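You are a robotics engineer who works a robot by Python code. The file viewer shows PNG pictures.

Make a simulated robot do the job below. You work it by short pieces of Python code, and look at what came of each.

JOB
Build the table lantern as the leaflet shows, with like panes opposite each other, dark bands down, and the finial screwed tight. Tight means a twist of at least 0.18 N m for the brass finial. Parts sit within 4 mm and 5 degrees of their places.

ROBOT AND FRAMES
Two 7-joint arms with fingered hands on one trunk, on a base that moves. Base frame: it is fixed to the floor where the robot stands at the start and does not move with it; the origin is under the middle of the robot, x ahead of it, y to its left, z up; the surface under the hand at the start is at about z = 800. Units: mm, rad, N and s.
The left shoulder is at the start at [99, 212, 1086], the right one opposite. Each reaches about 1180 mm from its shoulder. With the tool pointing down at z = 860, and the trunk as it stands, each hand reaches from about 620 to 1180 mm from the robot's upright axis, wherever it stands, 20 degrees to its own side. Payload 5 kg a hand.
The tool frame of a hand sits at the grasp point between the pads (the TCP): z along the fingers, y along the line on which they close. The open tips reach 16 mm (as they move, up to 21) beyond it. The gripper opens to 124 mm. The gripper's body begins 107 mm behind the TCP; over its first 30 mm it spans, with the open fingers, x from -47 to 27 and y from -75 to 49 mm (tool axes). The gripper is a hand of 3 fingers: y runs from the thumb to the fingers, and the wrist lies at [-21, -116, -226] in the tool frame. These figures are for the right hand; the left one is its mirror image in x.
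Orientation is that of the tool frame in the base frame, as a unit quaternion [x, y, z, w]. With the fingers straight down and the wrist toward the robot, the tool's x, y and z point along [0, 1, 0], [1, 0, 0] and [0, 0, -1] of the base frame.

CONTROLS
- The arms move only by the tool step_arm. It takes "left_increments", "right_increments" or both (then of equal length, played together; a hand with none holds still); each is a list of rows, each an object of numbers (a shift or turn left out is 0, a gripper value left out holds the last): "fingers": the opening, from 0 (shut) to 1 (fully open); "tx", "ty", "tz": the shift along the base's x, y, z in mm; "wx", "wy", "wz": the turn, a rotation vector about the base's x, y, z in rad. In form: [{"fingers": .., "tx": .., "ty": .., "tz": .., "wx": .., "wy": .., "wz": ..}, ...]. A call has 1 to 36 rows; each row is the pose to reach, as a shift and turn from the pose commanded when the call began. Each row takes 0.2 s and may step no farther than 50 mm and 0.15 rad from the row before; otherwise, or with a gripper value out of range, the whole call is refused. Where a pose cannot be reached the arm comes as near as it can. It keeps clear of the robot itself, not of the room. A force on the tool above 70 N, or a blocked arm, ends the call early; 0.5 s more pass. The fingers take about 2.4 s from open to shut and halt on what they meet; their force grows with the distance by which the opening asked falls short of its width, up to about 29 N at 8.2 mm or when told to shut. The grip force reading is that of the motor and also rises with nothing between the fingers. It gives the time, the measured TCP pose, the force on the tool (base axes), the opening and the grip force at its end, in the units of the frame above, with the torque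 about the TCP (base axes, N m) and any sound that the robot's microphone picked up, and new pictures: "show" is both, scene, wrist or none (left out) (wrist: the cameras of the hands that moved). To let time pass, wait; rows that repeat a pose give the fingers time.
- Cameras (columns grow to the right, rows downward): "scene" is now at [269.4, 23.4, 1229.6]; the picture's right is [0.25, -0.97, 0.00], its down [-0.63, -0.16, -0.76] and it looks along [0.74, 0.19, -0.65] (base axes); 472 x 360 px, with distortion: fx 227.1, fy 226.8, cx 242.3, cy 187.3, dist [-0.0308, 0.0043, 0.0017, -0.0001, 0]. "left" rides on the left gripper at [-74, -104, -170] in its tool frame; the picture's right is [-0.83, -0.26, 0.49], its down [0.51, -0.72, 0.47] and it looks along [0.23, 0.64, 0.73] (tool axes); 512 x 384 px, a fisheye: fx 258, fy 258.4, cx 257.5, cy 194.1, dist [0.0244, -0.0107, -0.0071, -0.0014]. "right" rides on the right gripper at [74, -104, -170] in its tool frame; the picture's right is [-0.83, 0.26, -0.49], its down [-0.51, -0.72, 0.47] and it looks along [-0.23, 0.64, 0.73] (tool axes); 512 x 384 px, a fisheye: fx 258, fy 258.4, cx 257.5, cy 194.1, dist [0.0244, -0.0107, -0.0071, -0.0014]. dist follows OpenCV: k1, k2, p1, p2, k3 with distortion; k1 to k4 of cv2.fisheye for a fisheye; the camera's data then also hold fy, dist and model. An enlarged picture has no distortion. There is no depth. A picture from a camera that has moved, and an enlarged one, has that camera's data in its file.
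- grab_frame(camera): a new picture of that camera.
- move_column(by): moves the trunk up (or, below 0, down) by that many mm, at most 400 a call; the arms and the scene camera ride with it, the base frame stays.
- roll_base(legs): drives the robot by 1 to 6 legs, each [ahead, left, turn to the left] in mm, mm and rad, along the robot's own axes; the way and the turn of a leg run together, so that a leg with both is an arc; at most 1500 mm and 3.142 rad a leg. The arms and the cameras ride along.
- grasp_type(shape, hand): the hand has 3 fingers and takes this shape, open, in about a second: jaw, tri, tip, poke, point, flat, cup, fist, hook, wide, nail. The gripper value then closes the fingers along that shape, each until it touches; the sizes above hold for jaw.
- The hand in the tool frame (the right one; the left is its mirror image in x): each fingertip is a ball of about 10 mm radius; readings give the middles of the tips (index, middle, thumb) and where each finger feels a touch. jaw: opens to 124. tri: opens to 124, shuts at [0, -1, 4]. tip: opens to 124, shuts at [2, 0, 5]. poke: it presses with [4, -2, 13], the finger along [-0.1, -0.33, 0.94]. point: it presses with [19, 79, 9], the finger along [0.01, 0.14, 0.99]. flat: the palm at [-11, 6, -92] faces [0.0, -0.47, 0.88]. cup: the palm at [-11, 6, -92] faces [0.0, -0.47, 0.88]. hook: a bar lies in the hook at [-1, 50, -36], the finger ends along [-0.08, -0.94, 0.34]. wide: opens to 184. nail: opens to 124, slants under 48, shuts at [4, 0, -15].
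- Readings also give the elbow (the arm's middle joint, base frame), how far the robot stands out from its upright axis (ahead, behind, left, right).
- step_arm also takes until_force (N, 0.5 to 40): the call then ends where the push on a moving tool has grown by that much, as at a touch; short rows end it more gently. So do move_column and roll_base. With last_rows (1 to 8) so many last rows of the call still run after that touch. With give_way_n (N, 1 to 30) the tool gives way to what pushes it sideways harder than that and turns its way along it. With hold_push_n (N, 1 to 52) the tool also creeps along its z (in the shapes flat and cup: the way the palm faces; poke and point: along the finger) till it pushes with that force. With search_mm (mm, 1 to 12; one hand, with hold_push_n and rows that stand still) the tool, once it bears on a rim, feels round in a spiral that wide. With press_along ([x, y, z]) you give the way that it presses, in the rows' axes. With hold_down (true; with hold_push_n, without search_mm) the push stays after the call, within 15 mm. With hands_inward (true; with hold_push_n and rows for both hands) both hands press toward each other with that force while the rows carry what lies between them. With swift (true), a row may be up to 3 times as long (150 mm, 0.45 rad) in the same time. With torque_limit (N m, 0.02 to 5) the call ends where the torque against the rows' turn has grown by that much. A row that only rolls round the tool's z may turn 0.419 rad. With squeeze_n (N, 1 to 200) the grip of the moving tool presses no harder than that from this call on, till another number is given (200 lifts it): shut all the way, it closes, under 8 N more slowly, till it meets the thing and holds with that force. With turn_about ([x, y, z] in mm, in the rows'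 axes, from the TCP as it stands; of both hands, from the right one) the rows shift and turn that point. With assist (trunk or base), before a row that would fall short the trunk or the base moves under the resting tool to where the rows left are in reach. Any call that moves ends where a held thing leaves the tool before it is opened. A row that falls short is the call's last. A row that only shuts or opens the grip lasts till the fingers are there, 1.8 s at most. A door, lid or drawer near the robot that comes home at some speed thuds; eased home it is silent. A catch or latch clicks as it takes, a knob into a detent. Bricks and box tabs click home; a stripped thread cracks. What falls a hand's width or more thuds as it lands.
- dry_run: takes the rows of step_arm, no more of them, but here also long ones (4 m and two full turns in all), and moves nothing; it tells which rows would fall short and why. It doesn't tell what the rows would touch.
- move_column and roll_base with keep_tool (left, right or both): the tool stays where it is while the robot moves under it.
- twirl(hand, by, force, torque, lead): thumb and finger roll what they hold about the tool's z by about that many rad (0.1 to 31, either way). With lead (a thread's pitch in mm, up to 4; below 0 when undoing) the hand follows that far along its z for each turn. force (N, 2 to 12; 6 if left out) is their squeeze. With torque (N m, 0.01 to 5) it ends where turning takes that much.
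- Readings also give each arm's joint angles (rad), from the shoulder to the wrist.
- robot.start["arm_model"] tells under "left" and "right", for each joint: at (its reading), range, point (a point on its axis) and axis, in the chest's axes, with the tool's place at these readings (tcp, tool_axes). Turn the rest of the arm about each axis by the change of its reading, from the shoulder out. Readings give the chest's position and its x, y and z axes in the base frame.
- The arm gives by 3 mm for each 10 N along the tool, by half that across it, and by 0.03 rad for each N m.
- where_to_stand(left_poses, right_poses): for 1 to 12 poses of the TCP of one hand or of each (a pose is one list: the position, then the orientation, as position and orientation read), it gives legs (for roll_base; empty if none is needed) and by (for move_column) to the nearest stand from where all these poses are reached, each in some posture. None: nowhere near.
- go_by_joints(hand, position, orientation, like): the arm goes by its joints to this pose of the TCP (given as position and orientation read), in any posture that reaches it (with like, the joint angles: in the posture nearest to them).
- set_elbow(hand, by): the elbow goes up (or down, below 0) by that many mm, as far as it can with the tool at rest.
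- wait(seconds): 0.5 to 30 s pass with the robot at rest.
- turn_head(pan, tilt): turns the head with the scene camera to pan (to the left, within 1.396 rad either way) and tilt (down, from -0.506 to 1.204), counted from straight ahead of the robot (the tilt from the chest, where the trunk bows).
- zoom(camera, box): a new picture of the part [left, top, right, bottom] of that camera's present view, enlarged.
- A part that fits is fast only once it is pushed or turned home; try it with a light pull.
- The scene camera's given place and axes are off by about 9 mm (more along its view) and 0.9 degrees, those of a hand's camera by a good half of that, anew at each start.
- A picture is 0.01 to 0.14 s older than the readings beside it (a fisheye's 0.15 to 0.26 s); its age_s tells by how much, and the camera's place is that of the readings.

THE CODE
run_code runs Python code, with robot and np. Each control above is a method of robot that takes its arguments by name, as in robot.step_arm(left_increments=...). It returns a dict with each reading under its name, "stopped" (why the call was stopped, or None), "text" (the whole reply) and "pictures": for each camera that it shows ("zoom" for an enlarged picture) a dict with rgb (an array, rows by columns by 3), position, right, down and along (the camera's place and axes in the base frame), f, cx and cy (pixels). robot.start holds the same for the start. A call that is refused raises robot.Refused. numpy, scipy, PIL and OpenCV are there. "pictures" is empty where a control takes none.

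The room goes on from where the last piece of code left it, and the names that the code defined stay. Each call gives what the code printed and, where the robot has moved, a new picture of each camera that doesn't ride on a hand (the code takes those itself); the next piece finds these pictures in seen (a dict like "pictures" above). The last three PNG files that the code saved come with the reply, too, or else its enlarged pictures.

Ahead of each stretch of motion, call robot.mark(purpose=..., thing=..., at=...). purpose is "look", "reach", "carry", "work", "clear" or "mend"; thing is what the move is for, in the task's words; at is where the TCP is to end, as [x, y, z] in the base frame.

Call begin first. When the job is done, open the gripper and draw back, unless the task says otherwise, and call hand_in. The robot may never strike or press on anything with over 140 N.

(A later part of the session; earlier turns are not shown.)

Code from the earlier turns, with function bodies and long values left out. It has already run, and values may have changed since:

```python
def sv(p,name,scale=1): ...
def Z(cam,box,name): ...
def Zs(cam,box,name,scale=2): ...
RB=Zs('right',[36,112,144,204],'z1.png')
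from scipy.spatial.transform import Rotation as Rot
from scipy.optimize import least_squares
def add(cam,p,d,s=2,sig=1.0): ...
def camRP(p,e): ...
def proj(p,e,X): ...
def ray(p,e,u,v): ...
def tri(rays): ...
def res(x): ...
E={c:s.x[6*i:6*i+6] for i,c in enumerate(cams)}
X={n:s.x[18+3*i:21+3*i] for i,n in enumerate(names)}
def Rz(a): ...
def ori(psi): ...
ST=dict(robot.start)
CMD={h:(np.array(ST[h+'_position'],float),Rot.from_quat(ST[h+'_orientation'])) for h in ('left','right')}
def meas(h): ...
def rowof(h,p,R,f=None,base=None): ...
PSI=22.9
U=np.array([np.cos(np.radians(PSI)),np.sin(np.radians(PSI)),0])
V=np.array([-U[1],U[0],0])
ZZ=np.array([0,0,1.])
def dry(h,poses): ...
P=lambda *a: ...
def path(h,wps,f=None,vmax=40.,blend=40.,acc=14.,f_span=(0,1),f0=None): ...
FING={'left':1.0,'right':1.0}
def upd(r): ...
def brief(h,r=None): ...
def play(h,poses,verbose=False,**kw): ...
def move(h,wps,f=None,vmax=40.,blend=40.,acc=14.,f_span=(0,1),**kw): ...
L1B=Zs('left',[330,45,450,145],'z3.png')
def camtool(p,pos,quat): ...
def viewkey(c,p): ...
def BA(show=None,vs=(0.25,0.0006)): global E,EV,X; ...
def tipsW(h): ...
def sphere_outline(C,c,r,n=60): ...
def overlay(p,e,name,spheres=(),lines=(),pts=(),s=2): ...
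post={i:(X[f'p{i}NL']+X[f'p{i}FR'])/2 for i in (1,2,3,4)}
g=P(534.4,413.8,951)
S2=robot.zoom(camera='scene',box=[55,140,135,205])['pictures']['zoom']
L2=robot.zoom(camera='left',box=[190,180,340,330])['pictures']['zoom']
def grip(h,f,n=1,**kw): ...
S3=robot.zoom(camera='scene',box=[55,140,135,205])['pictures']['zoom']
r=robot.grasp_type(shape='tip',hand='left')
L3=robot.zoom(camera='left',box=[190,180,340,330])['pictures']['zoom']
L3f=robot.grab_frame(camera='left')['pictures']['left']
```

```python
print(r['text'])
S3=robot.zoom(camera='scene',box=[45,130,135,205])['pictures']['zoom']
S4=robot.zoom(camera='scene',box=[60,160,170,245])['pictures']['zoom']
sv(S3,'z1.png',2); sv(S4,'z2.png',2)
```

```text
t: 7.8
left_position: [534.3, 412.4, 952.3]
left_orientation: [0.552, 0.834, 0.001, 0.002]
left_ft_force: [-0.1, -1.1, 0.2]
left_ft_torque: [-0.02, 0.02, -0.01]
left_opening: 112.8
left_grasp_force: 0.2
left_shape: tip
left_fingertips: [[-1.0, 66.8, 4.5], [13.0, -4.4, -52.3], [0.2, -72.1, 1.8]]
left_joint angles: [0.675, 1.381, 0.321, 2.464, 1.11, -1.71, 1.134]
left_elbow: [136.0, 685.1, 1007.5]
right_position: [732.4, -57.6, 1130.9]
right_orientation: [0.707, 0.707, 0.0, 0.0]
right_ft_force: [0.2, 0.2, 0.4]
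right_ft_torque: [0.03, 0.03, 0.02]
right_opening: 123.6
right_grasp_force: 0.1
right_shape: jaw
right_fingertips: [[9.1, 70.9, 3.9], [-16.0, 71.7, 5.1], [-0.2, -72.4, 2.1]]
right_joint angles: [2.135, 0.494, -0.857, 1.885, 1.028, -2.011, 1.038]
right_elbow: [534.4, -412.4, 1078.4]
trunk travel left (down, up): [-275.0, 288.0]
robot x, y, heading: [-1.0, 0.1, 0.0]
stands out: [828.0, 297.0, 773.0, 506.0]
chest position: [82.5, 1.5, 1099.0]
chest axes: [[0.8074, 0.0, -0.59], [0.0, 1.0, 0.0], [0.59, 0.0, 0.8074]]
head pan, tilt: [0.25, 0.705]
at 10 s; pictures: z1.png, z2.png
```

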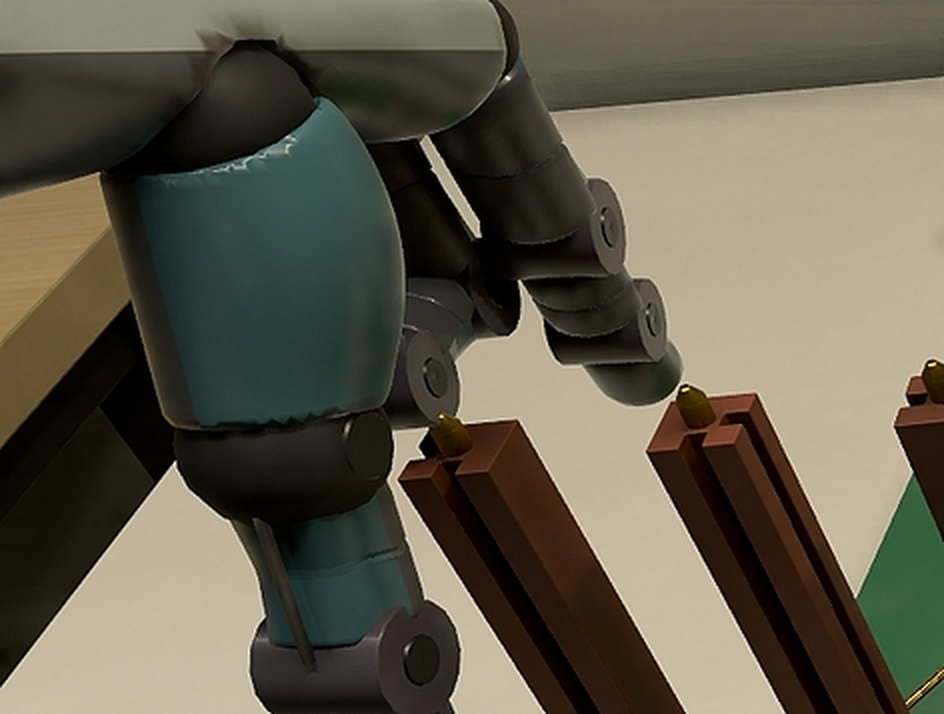

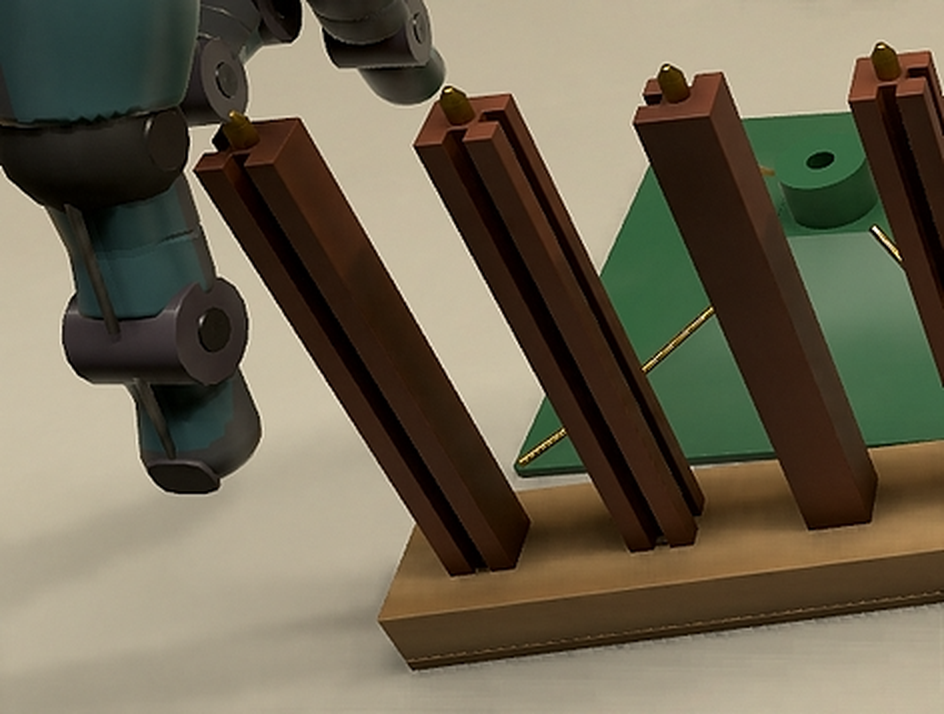

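```python
L3=robot.zoom(camera='left',box=[190,180,340,330])['pictures']['zoom']
def postlines(c,yaw=PSI,top=None,H=148.,w=8.85):
    u=np.array([np.cos(np.radians(yaw)),np.sin(np.radians(yaw)),0]);v=np.array([-u[1],u[0],0])
    cs=[c+a*w*u+b*w*v for a,b in((1,1),(1,-1),(-1,-1),(-1,1))]
    return [cs+cs[:1]]+[[q,q-[0,0,H]] for q in cs]
BA(show=['p1t','p2t','p3t','p4t','p1NL','p1FR','p1NLb','hFL','hFR','hNL','hNR','tNLb','nrNLb'],vs=(0.7,0.0015))
post={i:(X[f'p{i}NL']+X[f'p{i}FR'])/2 for i in (1,2,3,4)}
overlay(L3,E['left']+EV[viewkey('left',L2)],'z1.png',lines=postlines(post[1])+postlines(post[2]))
overlay(S4,E['scene'],'z2.png',lines=postlines(post[1])+postlines(post[2]))
print(L3['position'],L2['position'])
```

```text
rms 0.8692153173653127
scene [ -3.08 -13.82  -2.93] [-0.69 -0.94  1.02] sd [2.12 2.31 2.83] [0.11 0.17 0.15]
left [ 2.4   0.11 -6.81] [0.16 0.05 0.03] sd [1.83 1.76 2.48] [0.12 0.11 0.15]
right [-2.53  0.81  3.39] [ 0.13 -0.16  0.11] sd [2.11 1.74 2.55] [0.14 0.14 0.16]
left [ 458.  409. 1301.] [-0.28 -0.12 -0.38] [ 0.05 -0.02  0.07]
left [ 467.  303. 1122.] [ 0.11  0.36 -0.01] [ 0.03  0.01 -0.05]
left [ 470.  307. 1178.] [ 0.34 -0.22  0.22] [-0.07  0.01 -0.02]
right [ 629.   14. 1302.] [-0.18  0.06  0.1 ] [ 0.01 -0.01  0.01]
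scene [ 269.   23. 1230.] [-0.07 -0.18 -0.03] [-0.02 -0.02  0.02]
p1t [533.79 417.04 984.18] [1.8  1.73 2.81]
p2t [552.97 370.96 984.18] [1.74 1.64 2.81]
p3t [572.27 325.12 984.07] [1.71 1.58 2.81]
p4t [591.15 278.68 984.33] [1.68 1.55 2.8 ]
p1NL [522.1  421.58 975.2 ] [1.82 1.74 2.83]
p1FR [545.08 412.38 975.19] [1.79 1.71 2.83]
p1NLb [522.06 421.63 826.57] [1.87 1.77 3.19]
hFL [928.92 314.89 834.35] [2.32 1.9  3.21]
hFR [971.61 213.31 834.35] [2.45 1.98 3.21]
hNL [827.25 271.84 834.6 ] [2.02 1.73 3.19]
hNR [870.02 170.46 834.49] [2.14 1.84 3.19]
tNLb [580.32 176.22 801.89] [1.77 1.63 3.25]
nrNLb [685.17 -55.59 802.23] [2.04 2.18 3.26]
[ 467.4  303.1 1121.7] [ 467.4  303.3 1121.5]
at 12 s; pictures: z1.png, z2.png
```

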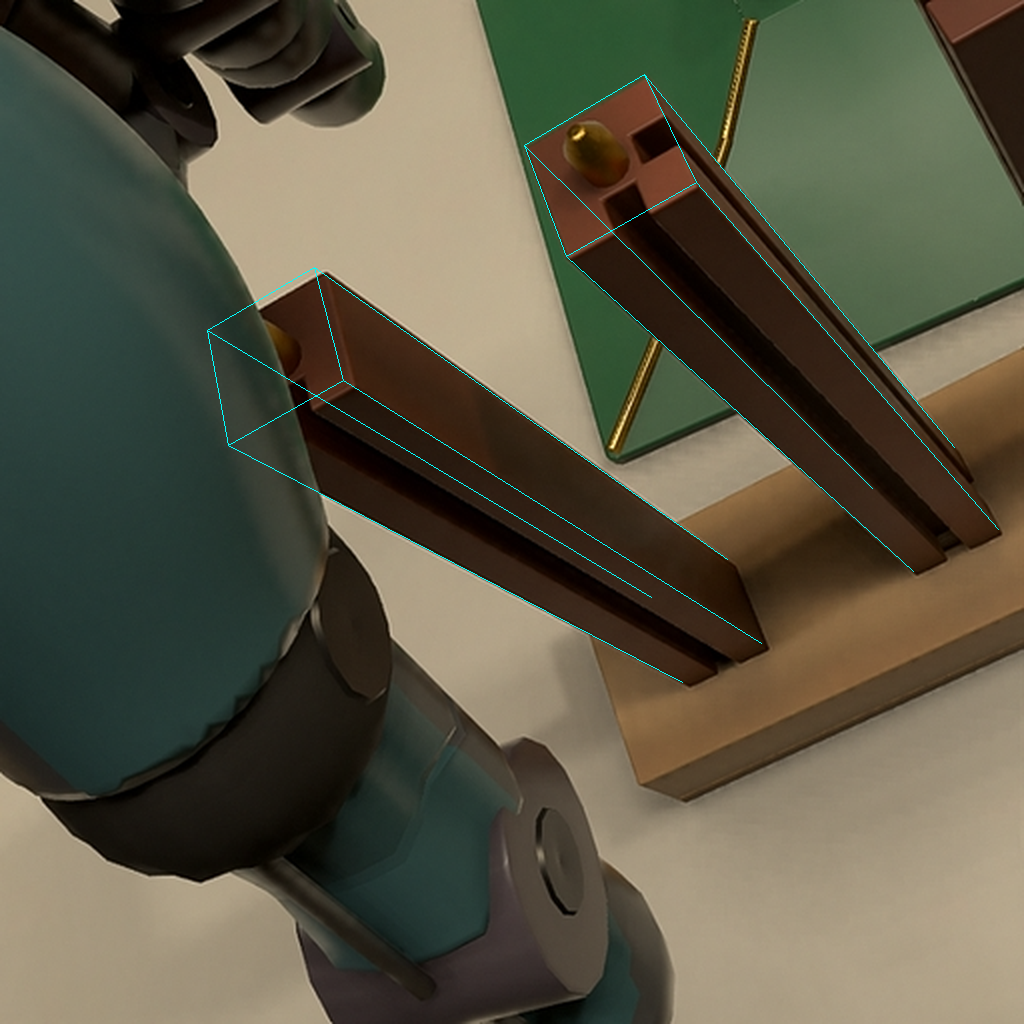

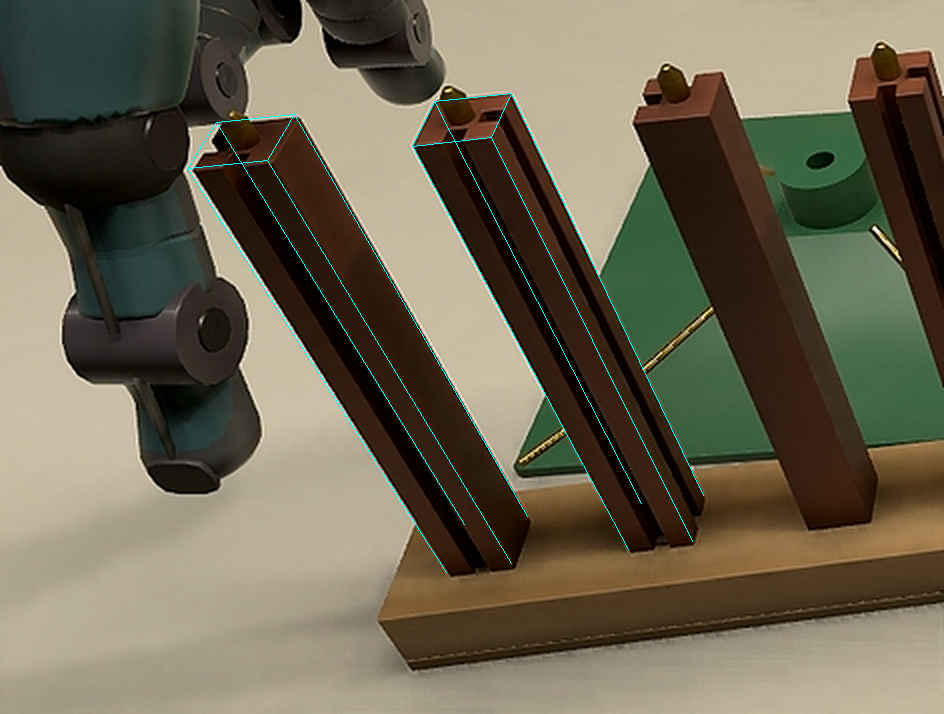

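```python
g=CMD['left'][0]+5.3*V+1.0*U+[0,0,6]
robot.mark(purpose='reach',thing='post',at=g.tolist())
p0=CMD['left'][0]
r=play('left',[(p0+(g-p0)*t,ori(PSI),f) for t,f in ((0.4,0.8),(0.8,0.6),(1,0.4),(1,0.25))])
print(ST['left_fingertips'])
r=grip('left',0.0,2,squeeze_n=20); print(ST['left_fingertips'])
L3=robot.zoom(camera='left',box=[190,180,340,330])['pictures']['zoom']
S3=robot.zoom(camera='scene',box=[55,140,135,205])['pictures']['zoom']
overlay(L3,E['left'],'z1.png',lines=postlines(post[1])+postlines(post[2]))
sv(S3,'z2.png',2)
```

```text
left joints allow a turn about the tool's z of: [2.793, -2.094]
left t 14.5 pos [534.4 416.5 954.7] err [ 1.14 -2.57 -2.3 ] roterr(deg) [-0.03 -0.25  0.1 ] F [0.1, -0.3, 0.1] T [0.0, 0.01, 0.02] open 28.3 gf 0.0 stopped None
[[-2.9, 22.9, 6.0], [12.5, -5.3, -57.3], [-0.1, -24.2, 2.7]]
left_touch: [[-3.3, 7.7, 4.5], -, [-1.2, -10.5, 2.5]]
left joints allow a turn about the tool's z of: [2.793, -2.094]
left t 16.2 pos [534.4 416.6 954.7] err [ 1.14 -2.47 -2.3 ] roterr(deg) [ 0.06 -0.32  0.1 ] F [0.2, -0.9, -0.7] T [0.01, -0.03, 0.05] open 12.8 gf 19.6 stopped None
[[-4.1, 13.6, 4.9], [12.9, -5.5, -65.9], [0.2, -15.3, 3.5]]
at 16 s; pictures: scene, z1.png, z2.png
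```

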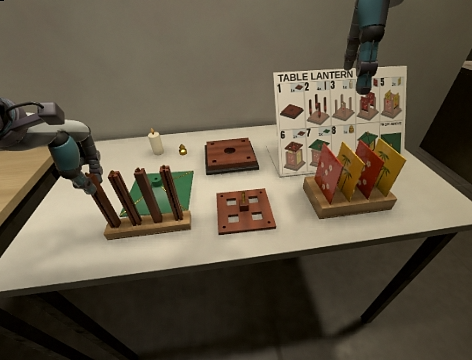

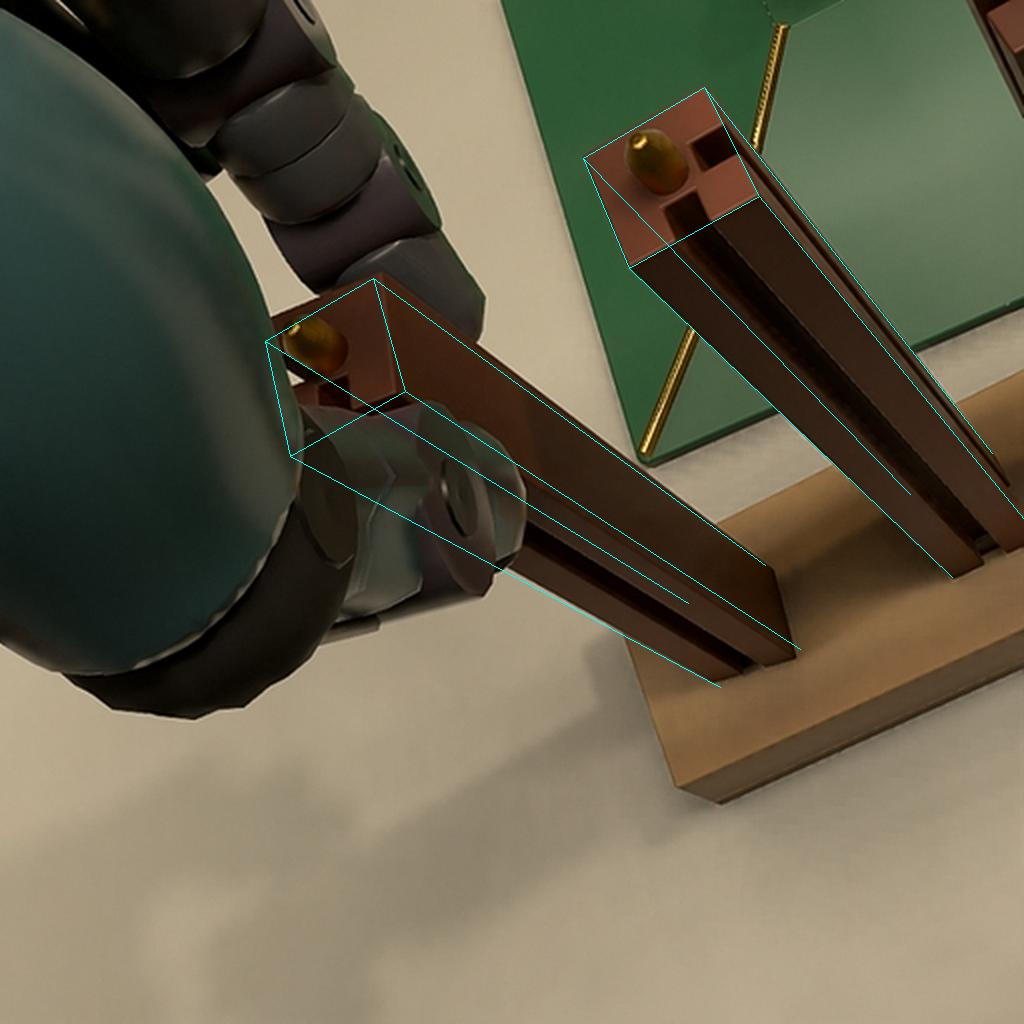

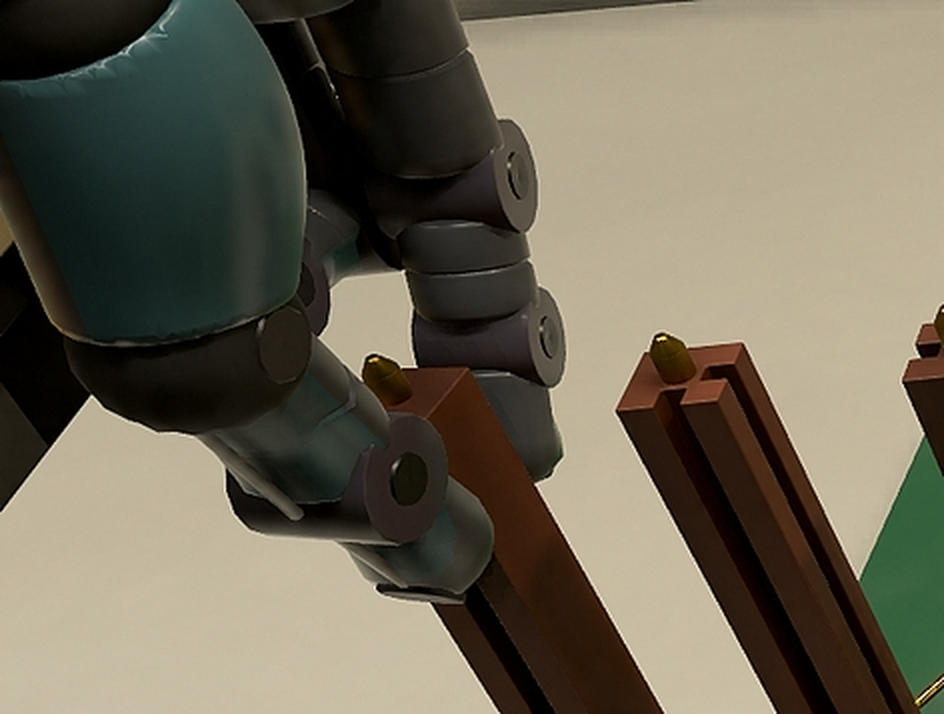

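```python
robot.mark(purpose='carry',thing='post',at=[971.6,213.3,963.])
p0=CMD['left'][0]
r=move('left',[(p0+[0,0,55],ori(PSI))],vmax=16,acc=6)
print(ST['left_fingertips'])
L4=robot.zoom(camera='left',box=[220,200,340,320])['pictures']['zoom']
L4b=robot.zoom(camera='left',box=[275,255,335,315])['pictures']['zoom']
S4=robot.zoom(camera='scene',box=[50,140,160,235])['pictures']['zoom']
sv(L4,'z1.png',2);sv(L4b,'z2.png',2);sv(S4,'z3.png',2)
```

```text
left_touch: [[-2.6, 8.4, 5.5], -, [-0.7, -9.6, 3.3]]
left joints allow a turn about the tool's z of: [2.618, -2.094]
left t 17.7 pos [ 533.2  416.7 1011.9] err [-0.06 -2.37 -0.1 ] roterr(deg) [ 0.06 -0.32  0.1 ] F [1.0, -0.4, -0.5] T [0.0, 0.0, 0.01] open 12.6 gf 19.9 stopped None
[[-4.1, 13.6, 4.9], [13.0, -3.8, -70.2], [0.0, -14.5, 2.6]]
at 18 s; pictures: scene, z1.png, z2.png, z3.png
```

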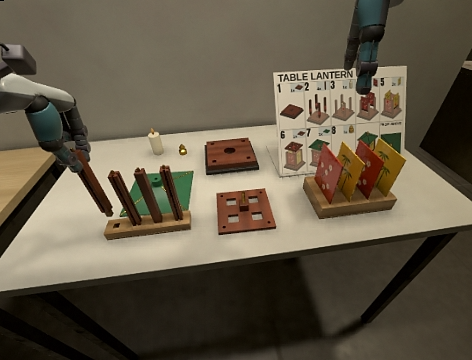

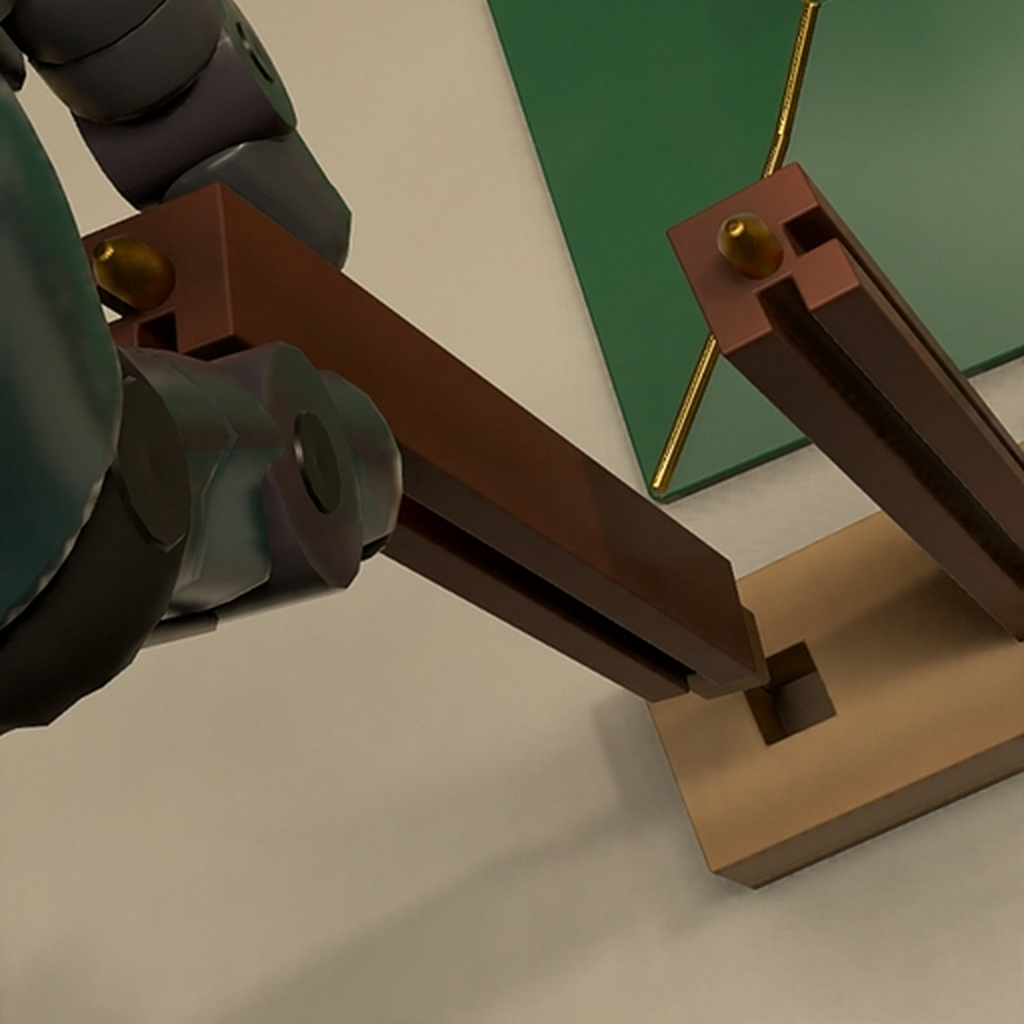

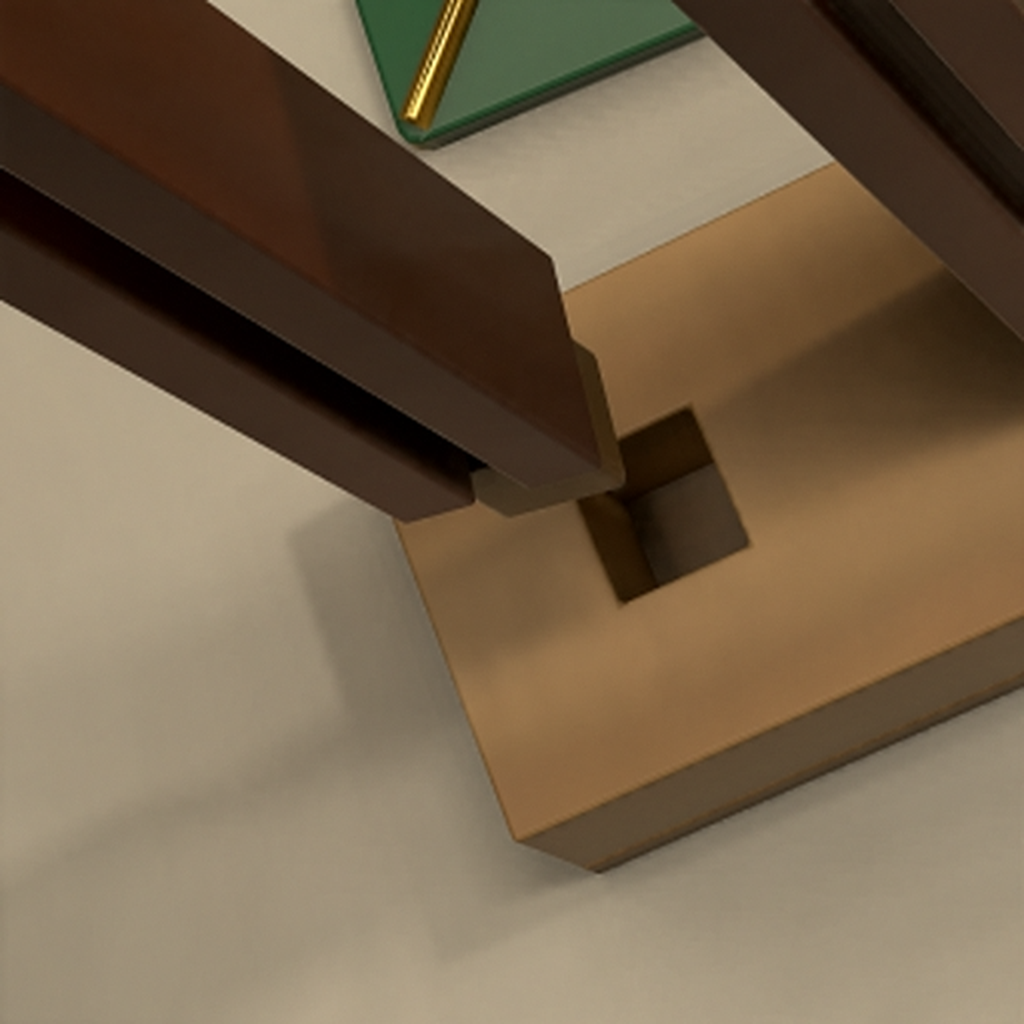

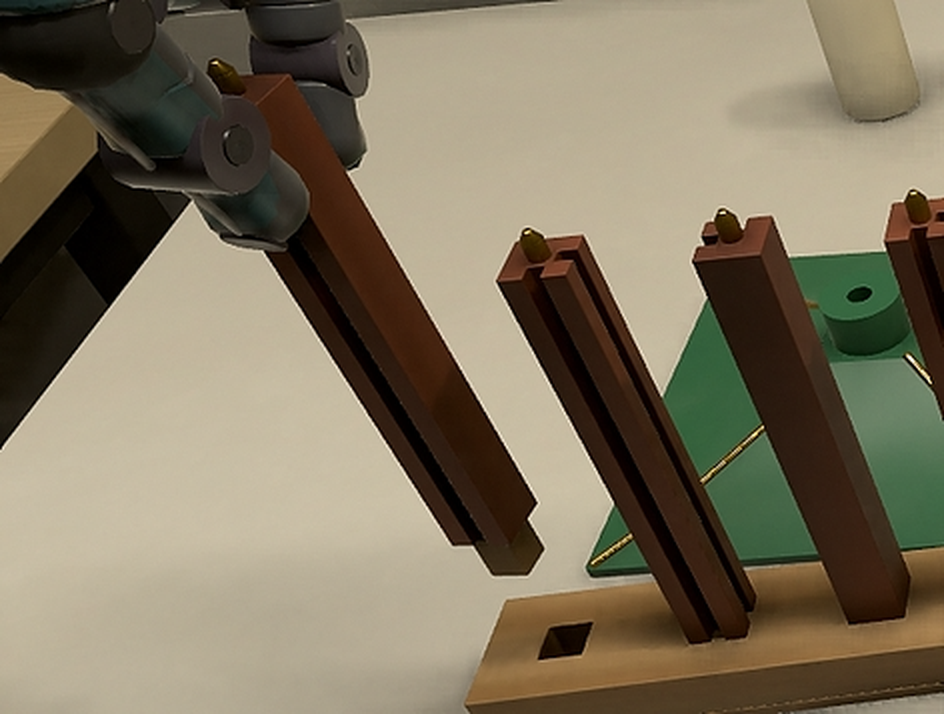

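```python
def uvs(d,s=2): return {k:((u+0.5)/s-0.5,(v+0.5)/s-0.5) for k,(u,v) in d.items()}
def fitview(cam,items,sig=(0.8,0.002),quiet=False):
    """items: [(pic,{static name:(u,v)})] -> full camera correction"""
    sg=np.array([sig[0]]*3+[sig[1]]*3)
    def res(e):
        r=[(proj(p,E[cam]+e,X[k])-uv)/0.5 for p,d in items for k,uv in uvs(d).items()]
        return np.concatenate(r+[e/sg])
    s=least_squares(res,np.zeros(6),x_scale=sg)
    if not quiet: print(cam,'view corr',s.x[:3],np.degrees(s.x[3:]),'res px',np.abs(s.fun[:-6]).max()*0.5)
    return E[cam]+s.x
def fitbody(model,items,p0,R0_,extra0=(),prior=None,quiet=False):
    def res(x):
        M=model(*x[6:]); R=Rot.from_rotvec(x[3:6])*R0_
        r=[(proj(p,e,x[:3]+R.apply(M[k]))-uv)/0.5 for p,e,d in items for k,uv in uvs(d).items()]
        if prior is not None: r.append(prior(x))
        return np.concatenate(r)
    s=least_squares(res,np.concatenate([p0,np.zeros(3),extra0]),x_scale='jac')
    sd=np.sqrt(np.diag(np.linalg.pinv(s.jac.T@s.jac)))
    R=Rot.from_rotvec(s.x[3:6])*R0_
    if not quiet: print('pos',s.x[:3],'sd',sd[:3],'yaw',np.degrees(np.arctan2(*R.apply([1,0,0])[[1,0]])).round(2),'axis tilt(deg) U,V',np.degrees([R.apply(ZZ)@U,R.apply(ZZ)@V]),'sd',np.degrees(sd[3:6]),'extra',s.x[6:],'max res px',(np.abs(s.fun).max()*0.5).round(2))
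    return s.x[:3],R,s.x[6:]
SG=dict(FL=(1,1),FR=(1,-1),NR=(-1,-1),NL=(-1,1))
def postmodel(t=5.5,tl=15.,w=8.9,H=148.6):
    M={'tip':P(0,0,H+9)}
    for k,(a,b) in SG.items():
        M['t'+k]=P(a*w,b*w,H);M['s'+k]=P(a*w,b*w,0);M['b'+k]=P(a*t,b*t,-tl)
    return M
eL=fitview('left',[(L4,dict(p2FL=(667,232),p2FR=(796,161),p2NR=(862,285),p2NL=(726,356),p2t=(735,229),rkNL=(713,873)))])
eS=fitview('scene',[(S4,dict(p2NL=(498,281),p2FR=(583,235),p2t=(529,231),p3NL=(693,262),p3FR=(772,215),p3t=(722,211),p3NLb=(849,623),p2NLb=(689,643),rkNL=(466,707)))],sig=(0.2,0.0005))
pp,RR,ex=fitbody(postmodel,[(L4,eL,dict(tFR=(220,182),tNR=(233,337),tip=(105,253))),(L4b,eL,dict(sFR=(551,257),sNR=(603,466),sNL=(406,522),bFR=(595,353),bNR=(625,485),bNL=(512,517))),(S4,eS,dict(tip=(215,63),tFR=(289,74),tNR=(257,107),sNL=(452,545),sFR=(537,503),bNL=(494,575),bNR=(527,574),bFR=(544,549)))],P(533,417,884),Rz(PSI),extra0=(5.5,15))
def onplane(p,e,u,v,z,s=2):
    C,d=ray(p,e,(u+0.5)/s-0.5,(v+0.5)/s-0.5); return C+d*(z-C[2])/d[2]
q=[onplane(L4b,eL,*uv,826.5) for uv in ((693,406),(751,545),(622,605))]; print('rack hole',np.linalg.norm(q[0]-q[1]),np.linalg.norm(q[2]-q[1]))
zb=X['hFL'][2]
q=[onplane(L1B,E['left'],*uv,zb) for uv in ((621,515),(659,489),(695,505),(658,532))]; print('base hole',[np.linalg.norm(q[i]-q[i-1]) for i in range(4)])
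q=[onplane(RB,E['right'],*uv,zb) for uv in ((328,588),(385,595),(368,634),(309,625))]; print('base hole',[np.linalg.norm(q[i]-q[i-1]) for i in range(4)])
hp,hR=meas('left'); print('in hand',hR.inv().apply(pp-hp))
for a,b in (('hNL','hFL'),('hNR','hFR'),('hNR','hNL'),('hFR','hFL'),('bNL','bFL'),('bNR','bFR'),('bNR','bNL')):
    d=X[b]-X[a]; print(a,b,np.linalg.norm(d),np.degrees(np.arctan2(d[1],d[0])))
```

```text
left view corr [0.36 1.22 1.3 ] [-0.03  0.06  0.  ] res px 0.8246178528897303
scene view corr [-0.12 -0.02 -0.01] [ 0.01 -0.02  0.02] res px 1.5178977913514586
pos [531.53 413.27 883.81] sd [0.05 0.07 0.18] yaw 13.69 axis tilt(deg) U,V [0.93 0.66] sd [0.04 0.03 0.18] extra [ 5.47 17.25] max res px 4.39
rack hole 13.622406074733702 13.636402773987001
base hole [np.float64(14.110175591108284), np.float64(12.29640591083098), np.float64(13.491593647634481), np.float64(12.214440915902236)]
base hole [np.float64(13.49843235526416), np.float64(12.555136426005571), np.float64(14.280651970274116), np.float64(12.897967192572011)]
in hand [ -2.36  -3.59 128.08]
hNL hFL 110.40539181248778 22.945722922506754
hNR hFR 110.25443122027767 22.866842661799563
hNR hNL 110.03394489923285 112.87228641630936
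hFR hFL 110.18597544253882 112.79394206428039
bNL bFL 151.5399958999985 23.039648702482502
bNR bFR 151.17551409063094 22.968076465620513
bNR bNL 151.50265201906825 113.10461667284765
at 18 s; pictures: none, as the robot has not moved
```

```python
def inhand(h,p,R):
    hp,hR=meas(h); return hR.inv().apply(p-hp),hR.inv()*R
def handfor(ih,p,R):
    hR=R*ih[1].inv(); return np.asarray(p)-hR.apply(ih[0]),hR
IH=inhand('left',pp,RR)
hp,hR=handfor(IH,X['hFR']+[0,0,17+9],Rz(PSI))
print(hp,np.degrees((hR*ori(PSI).inv()).as_rotvec()))
p0=CMD['left'][0]
robot.mark(purpose='carry',thing='post',at=(hp-[0,0,26]).tolist())
r=move('left',[(p0+90*U+[0,0,14],ori(PSI+2)),(hp+[0,0,35],hR),(hp,hR)],blend=[70,30],vmax=38,acc=10)
Lf=robot.grab_frame(camera='left')['pictures']['left']; Rf=robot.grab_frame(camera='right')['pictures']['right']
sv(Lf,'z1.png',1);sv(Rf,'z2.png',1)
```

```text
[971.73 214.6  988.5 ] [ 1.11 -0.84  9.3 ]
left_touch: [[-1.6, 8.4, 4.3], -, [-1.0, -10.4, 3.3]]
left joints allow a turn about the tool's z of: [2.269, -1.396]
left t 23.2 pos [971.2 215.1 987.8] err [-0.53  0.5  -0.7 ] roterr(deg) [ 0.03  0.08 -0.26] F [0.1, 0.2, -0.2] T [-0.02, -0.02, 0.0] open 11.8 gf 19.7 stopped None
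at 23 s; pictures: scene, z1.png, z2.png
```

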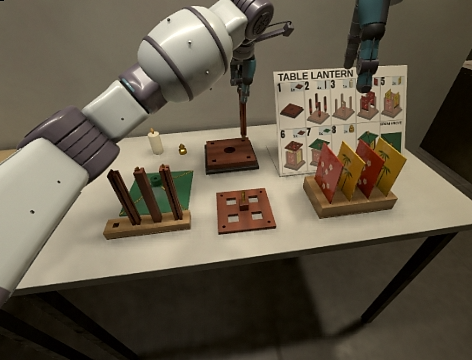

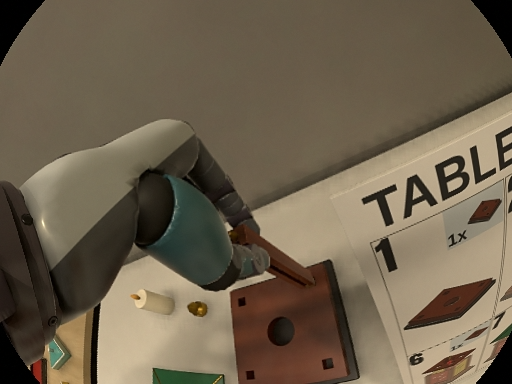

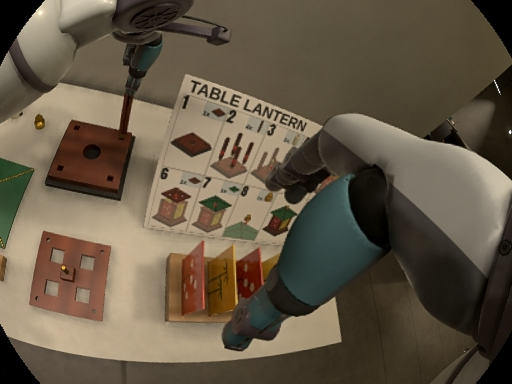

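```python
def fproj(p,e,Xw):
    R,C=camRP(p,e); x=(np.atleast_2d(Xw)-C)@R
    if p.get('model')=='fisheye':
        rr=np.hypot(x[:,0],x[:,1]); th=np.arctan2(rr,x[:,2]); k=p['dist']
        td=th*(1+k[0]*th**2+k[1]*th**4+k[2]*th**6+k[3]*th**8); s=td/np.maximum(rr,1e-9)
        return np.stack([p['f']*x[:,0]*s+p['cx'],p['fy']*x[:,1]*s+p['cy']],-1)
    a=x[:,0]/x[:,2];b=x[:,1]/x[:,2];r2=a*a+b*b;k=p['dist']
    g=1+k[0]*r2+k[1]*r2*r2+k[4]*r2**3
    return np.stack([p['f']*(a*g+2*k[2]*a*b+k[3]*(r2+2*a*a))+p['cx'],p['fy']*(b*g+k[2]*(r2+2*b*b)+2*k[3]*a*b)+p['cy']],-1)
def zoomat(cam,pts,name=None,margin=6,minw=None):
    full=robot.grab_frame(camera=cam)['pictures'][cam]
    H,W=full['rgb'].shape[:2]
    uv=fproj(full,E[cam],np.array(pts)); lo=uv.min(0)-margin; hi=uv.max(0)+margin
    c=(lo+hi)/2; sz=hi-lo
    if cam=='scene': w=max(sz[0],sz[1]*W/H,minw or 60); sz=np.array([w,w*H/W])
    else: w=max(sz.max(),minw or 60); sz=np.array([w,w])
    lo=np.clip(c-sz/2,0,[W-1,H-1]); hi=np.clip(c+sz/2,0,[W-1,H-1])
    p=robot.zoom(camera=cam,box=[int(lo[0]),int(lo[1]),int(np.ceil(hi[0])),int(np.ceil(hi[1]))])['pictures']['zoom']
    if name: sv(p,name,2)
    return p
basec=[X[k] for k in('bFL','bFR','bNL','bNR')]
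A=zoomat('left',basec+[X['hFR']+[0,0,185]],'z1.png')
B=zoomat('scene',[X['hFL'],X['hFR'],X['hNR'],X['hNL'],X['hFR']+[0,0,120]],'z2.png')
C_=zoomat('right',[X['hFL'],X['hFR'],X['hNR'],X['hFR']+[0,0,120]],'z3.png')
```

```text
at 23 s; pictures: z1.png, z2.png, z3.png
```

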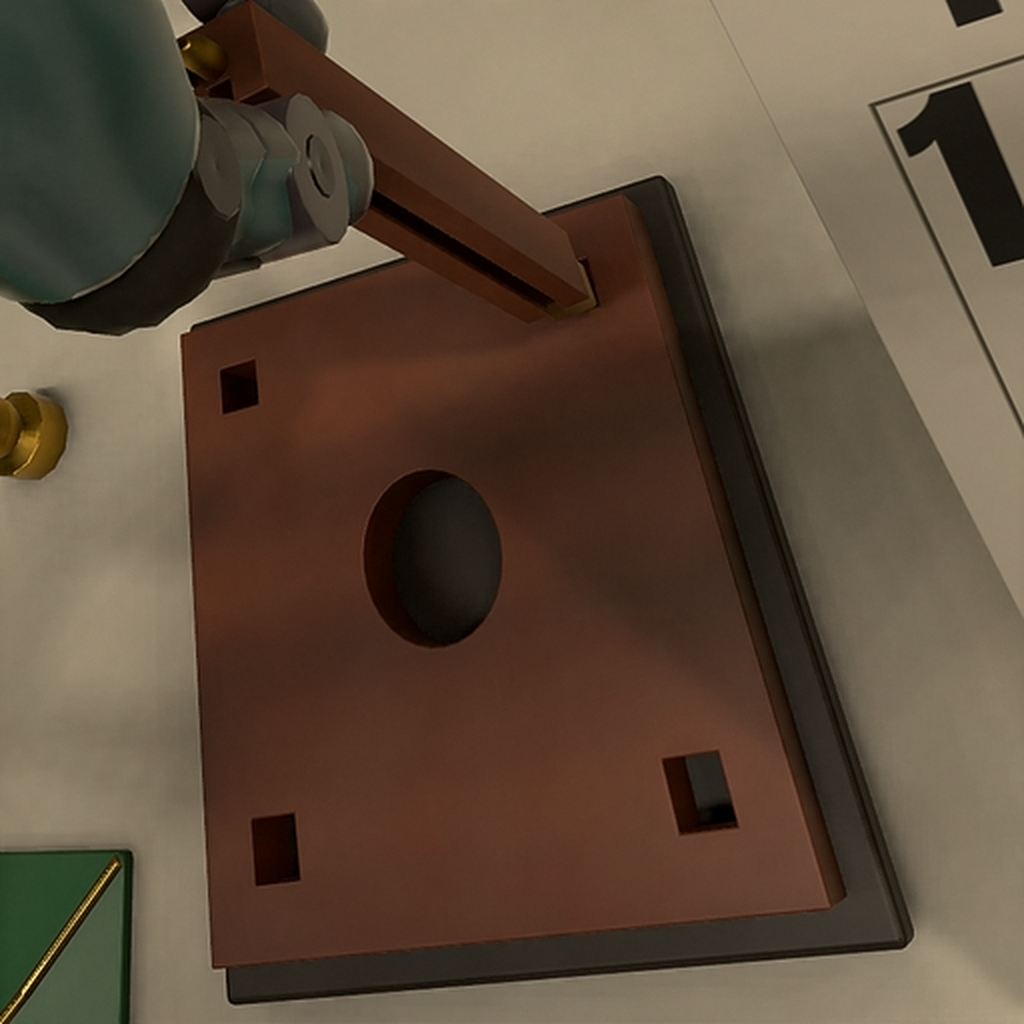

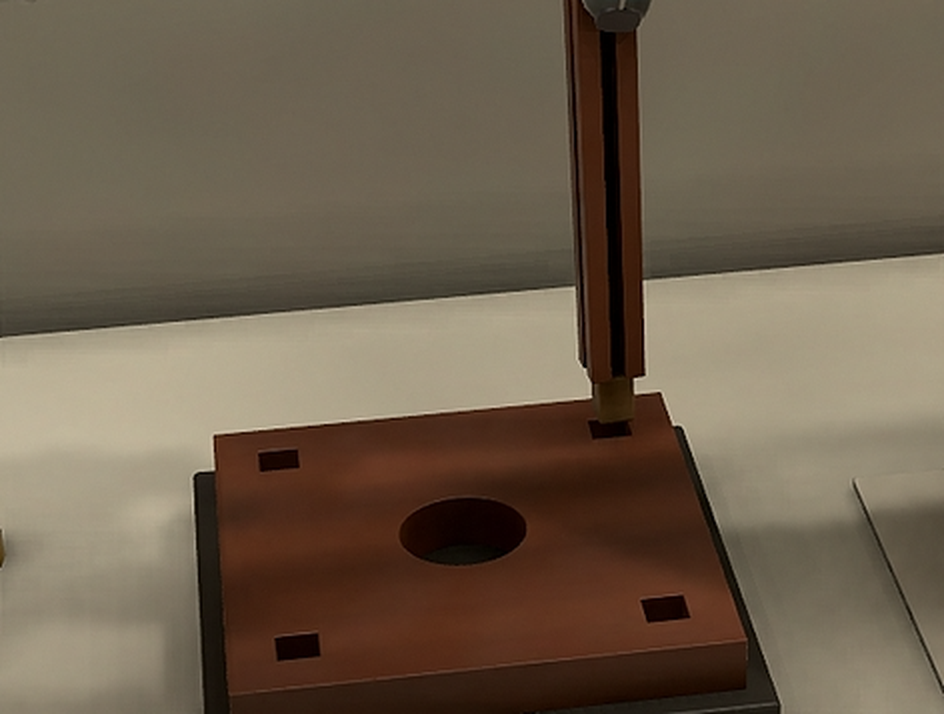

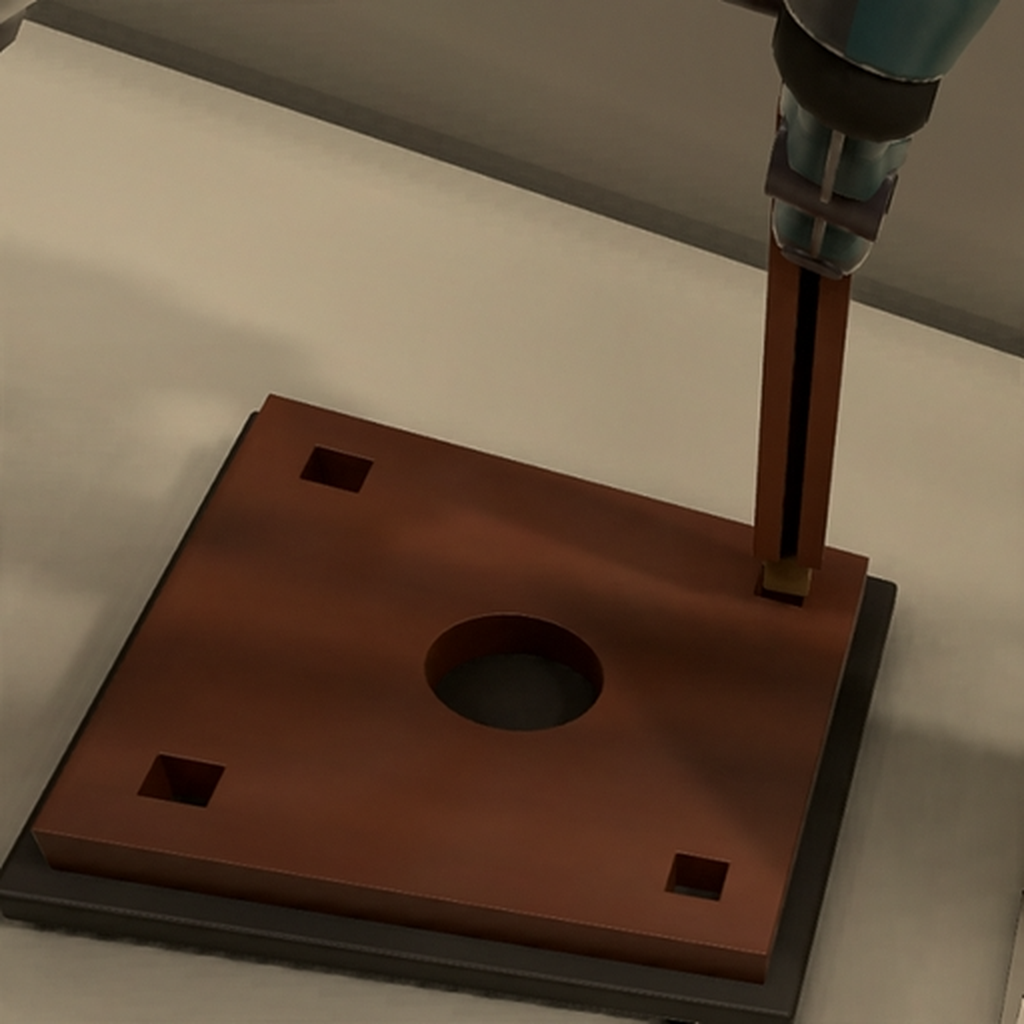

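```python
A2=zoomat('left',[X['hFR'],X['hFR']+[0,0,30]],'z1.png',minw=60)
dA=dict(bFL=(181,335),bFR=(622,194),bNR=(831,908),bNL=(212,968),hFL=(239,387),hNL=(276,849),hNR=(700,792),hC=(433,558),rFR=(130,852))
dB=dict(bFL=(214,436),bFR=(661,392),bNR=(747,640),bNL=(229,695),hFL=(279,460),hNL=(297,646),hNR=(665,608),hC=(463,531))
dC=dict(bFL=(270,394),bFR=(868,558),bNR=(770,954),bNL=(31,830),hFL=(337,470),hNL=(181,780),hNR=(697,877),hC=(514,672))
add('left',A,dA,sig=1.5)
BA(show=['hFL','hFR','hNL','hNR','hC','tNLb','p2t'],vs=(0.7,0.0015))
eA=fitview('left',[(A,dA)]);eB=fitview('scene',[(B,dB)]);eC=fitview('right',[(C_,dC)])
```

```text
rms 0.8801660564960074
scene [ -2.65 -13.73  -3.07] [-0.68 -0.99  0.97] sd [1.94 2.12 2.68] [0.11 0.12 0.12]
left [ 2.45  0.35 -7.08] [ 0.12 -0.   -0.01] sd [1.79 1.6  2.41] [0.08 0.09 0.09]
right [-2.41  0.65  3.4 ] [ 0.18 -0.19  0.06] sd [1.96 1.69 2.54] [0.12 0.12 0.12]
left [ 458.  409. 1301.] [-0.29 -0.12 -0.5 ] [ 0.06 -0.02  0.06]
left [ 467.  303. 1122.] [0.1  0.33 0.09] [ 0.04  0.02 -0.06]
left [ 470.  307. 1178.] [ 0.29 -0.26  0.3 ] [-0.05  0.02 -0.03]
left [ 920.   92. 1157.] [ 0.08  0.08 -0.07] [-0.04 -0.02  0.02]
right [ 629.   14. 1302.] [-0.17  0.05  0.1 ] [ 0.02 -0.02  0.01]
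scene [ 269.   23. 1230.] [-0.06 -0.18 -0.03] [-0.02 -0.02  0.02]
hFL [928.84 315.43 834.36] [1.62 1.51 2.65]
hFR [971.87 213.87 834.24] [1.7  1.58 2.65]
hNL [827.35 272.27 834.47] [1.62 1.51 2.63]
hNR [870.31 170.86 834.33] [1.67 1.58 2.63]
hC [898.93 242.88 834.52] [1.64 1.54 2.64]
tNLb [580.36 176.26 801.69] [1.75 1.61 2.63]
p2t [552.72 371.09 984.11] [1.62 1.5  2.56]
left view corr [ 0.41 -0.09 -0.08] [-0.06 -0.07  0.07] res px 1.7131087211962779
scene view corr [ 0.29  0.37 -0.22] [ 0.02 -0.04  0.02] res px 0.395837110749369
right view corr [-0.16  0.44  0.15] [ 0.05 -0.03 -0.01] res px 1.4893147112651945
at 23 s; pictures: z1.png
```

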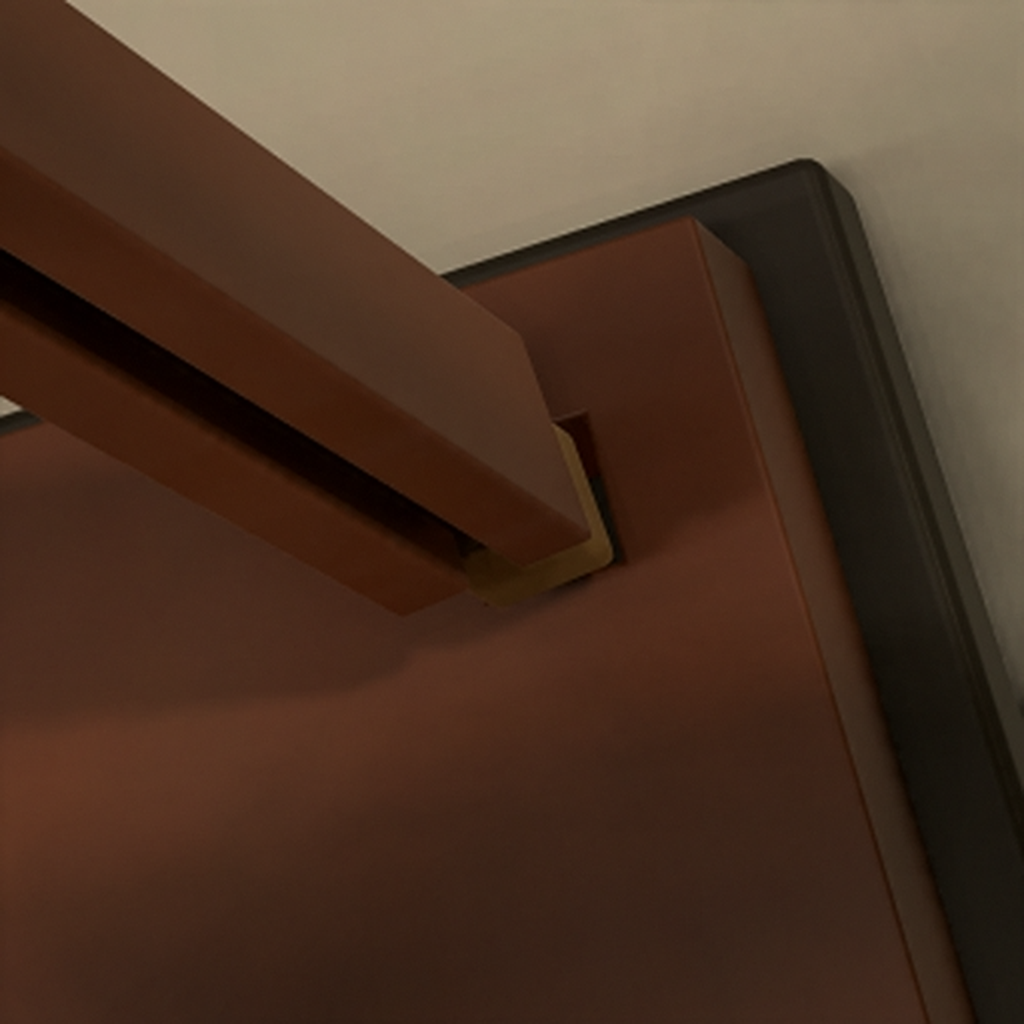

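```python
pp,RR,ex=fitbody(postmodel,[(A,eA,dict(tFR=(250,1),tNR=(268,88),tip=(188,52))),(A2,eA,dict(sFR=(520,335),sNR=(591,536),sNL=(401,616),bFR=(572,436),bNR=(615,562),bNL=(505,607))),
 (B,eB,dict(sNL=(590,381),sNR=(645,376),sFL=(581,360),bNL=(601,424),bNR=(635,421))),(C_,eC,dict(sNL=(753,555),sNR=(821,569),bNL=(763,587),bNR=(807,597)))],X['hFR']+[0,0,26],Rz(PSI),extra0=(5.5,16))
def report(pp,RR,hole,tl=16):
    b=pp+RR.apply([0,0,-tl]); d=b-hole; print('tenon foot off hole U,V,Z',np.array([d@U,d@V,d[2]])); return b
report(pp,RR,X['hFR'],ex[1])
def sq(c,w,R=None):
    R=R or Rz(PSI); cs=[c+R.apply([a*w,b*w,0]) for a,b in((1,1),(1,-1),(-1,-1),(-1,1),(1,1))]; return cs
def postwire(pp,RR,t=5.5,tl=16,w=8.9,H=148.6):
    a=sq(pp,w,RR);b=sq(pp+RR.apply([0,0,H]),w,RR);c=sq(pp+RR.apply([0,0,-tl]),t,RR)
    return [a,b,c]+[[i,j] for i,j in zip(a,b)]
W=postwire(pp,RR,*ex)+[sq(X['hFR'],6.4)]
overlay(A2,eA,'z1.png',lines=W);overlay(B,eB,'z2.png',lines=W);overlay(C_,eC,'z3.png',lines=W)
```

```text
pos [969.62 211.74 858.18] sd [0.05 0.07 0.17] yaw 28.67 axis tilt(deg) U,V [0.8  0.63] sd [0.06 0.04 0.19] extra [ 5.53 17.56] max res px 2.04
tenon foot off hole U,V,Z [-3.14 -1.27  6.38]
at 23 s; pictures: z1.png, z2.png, z3.png
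```

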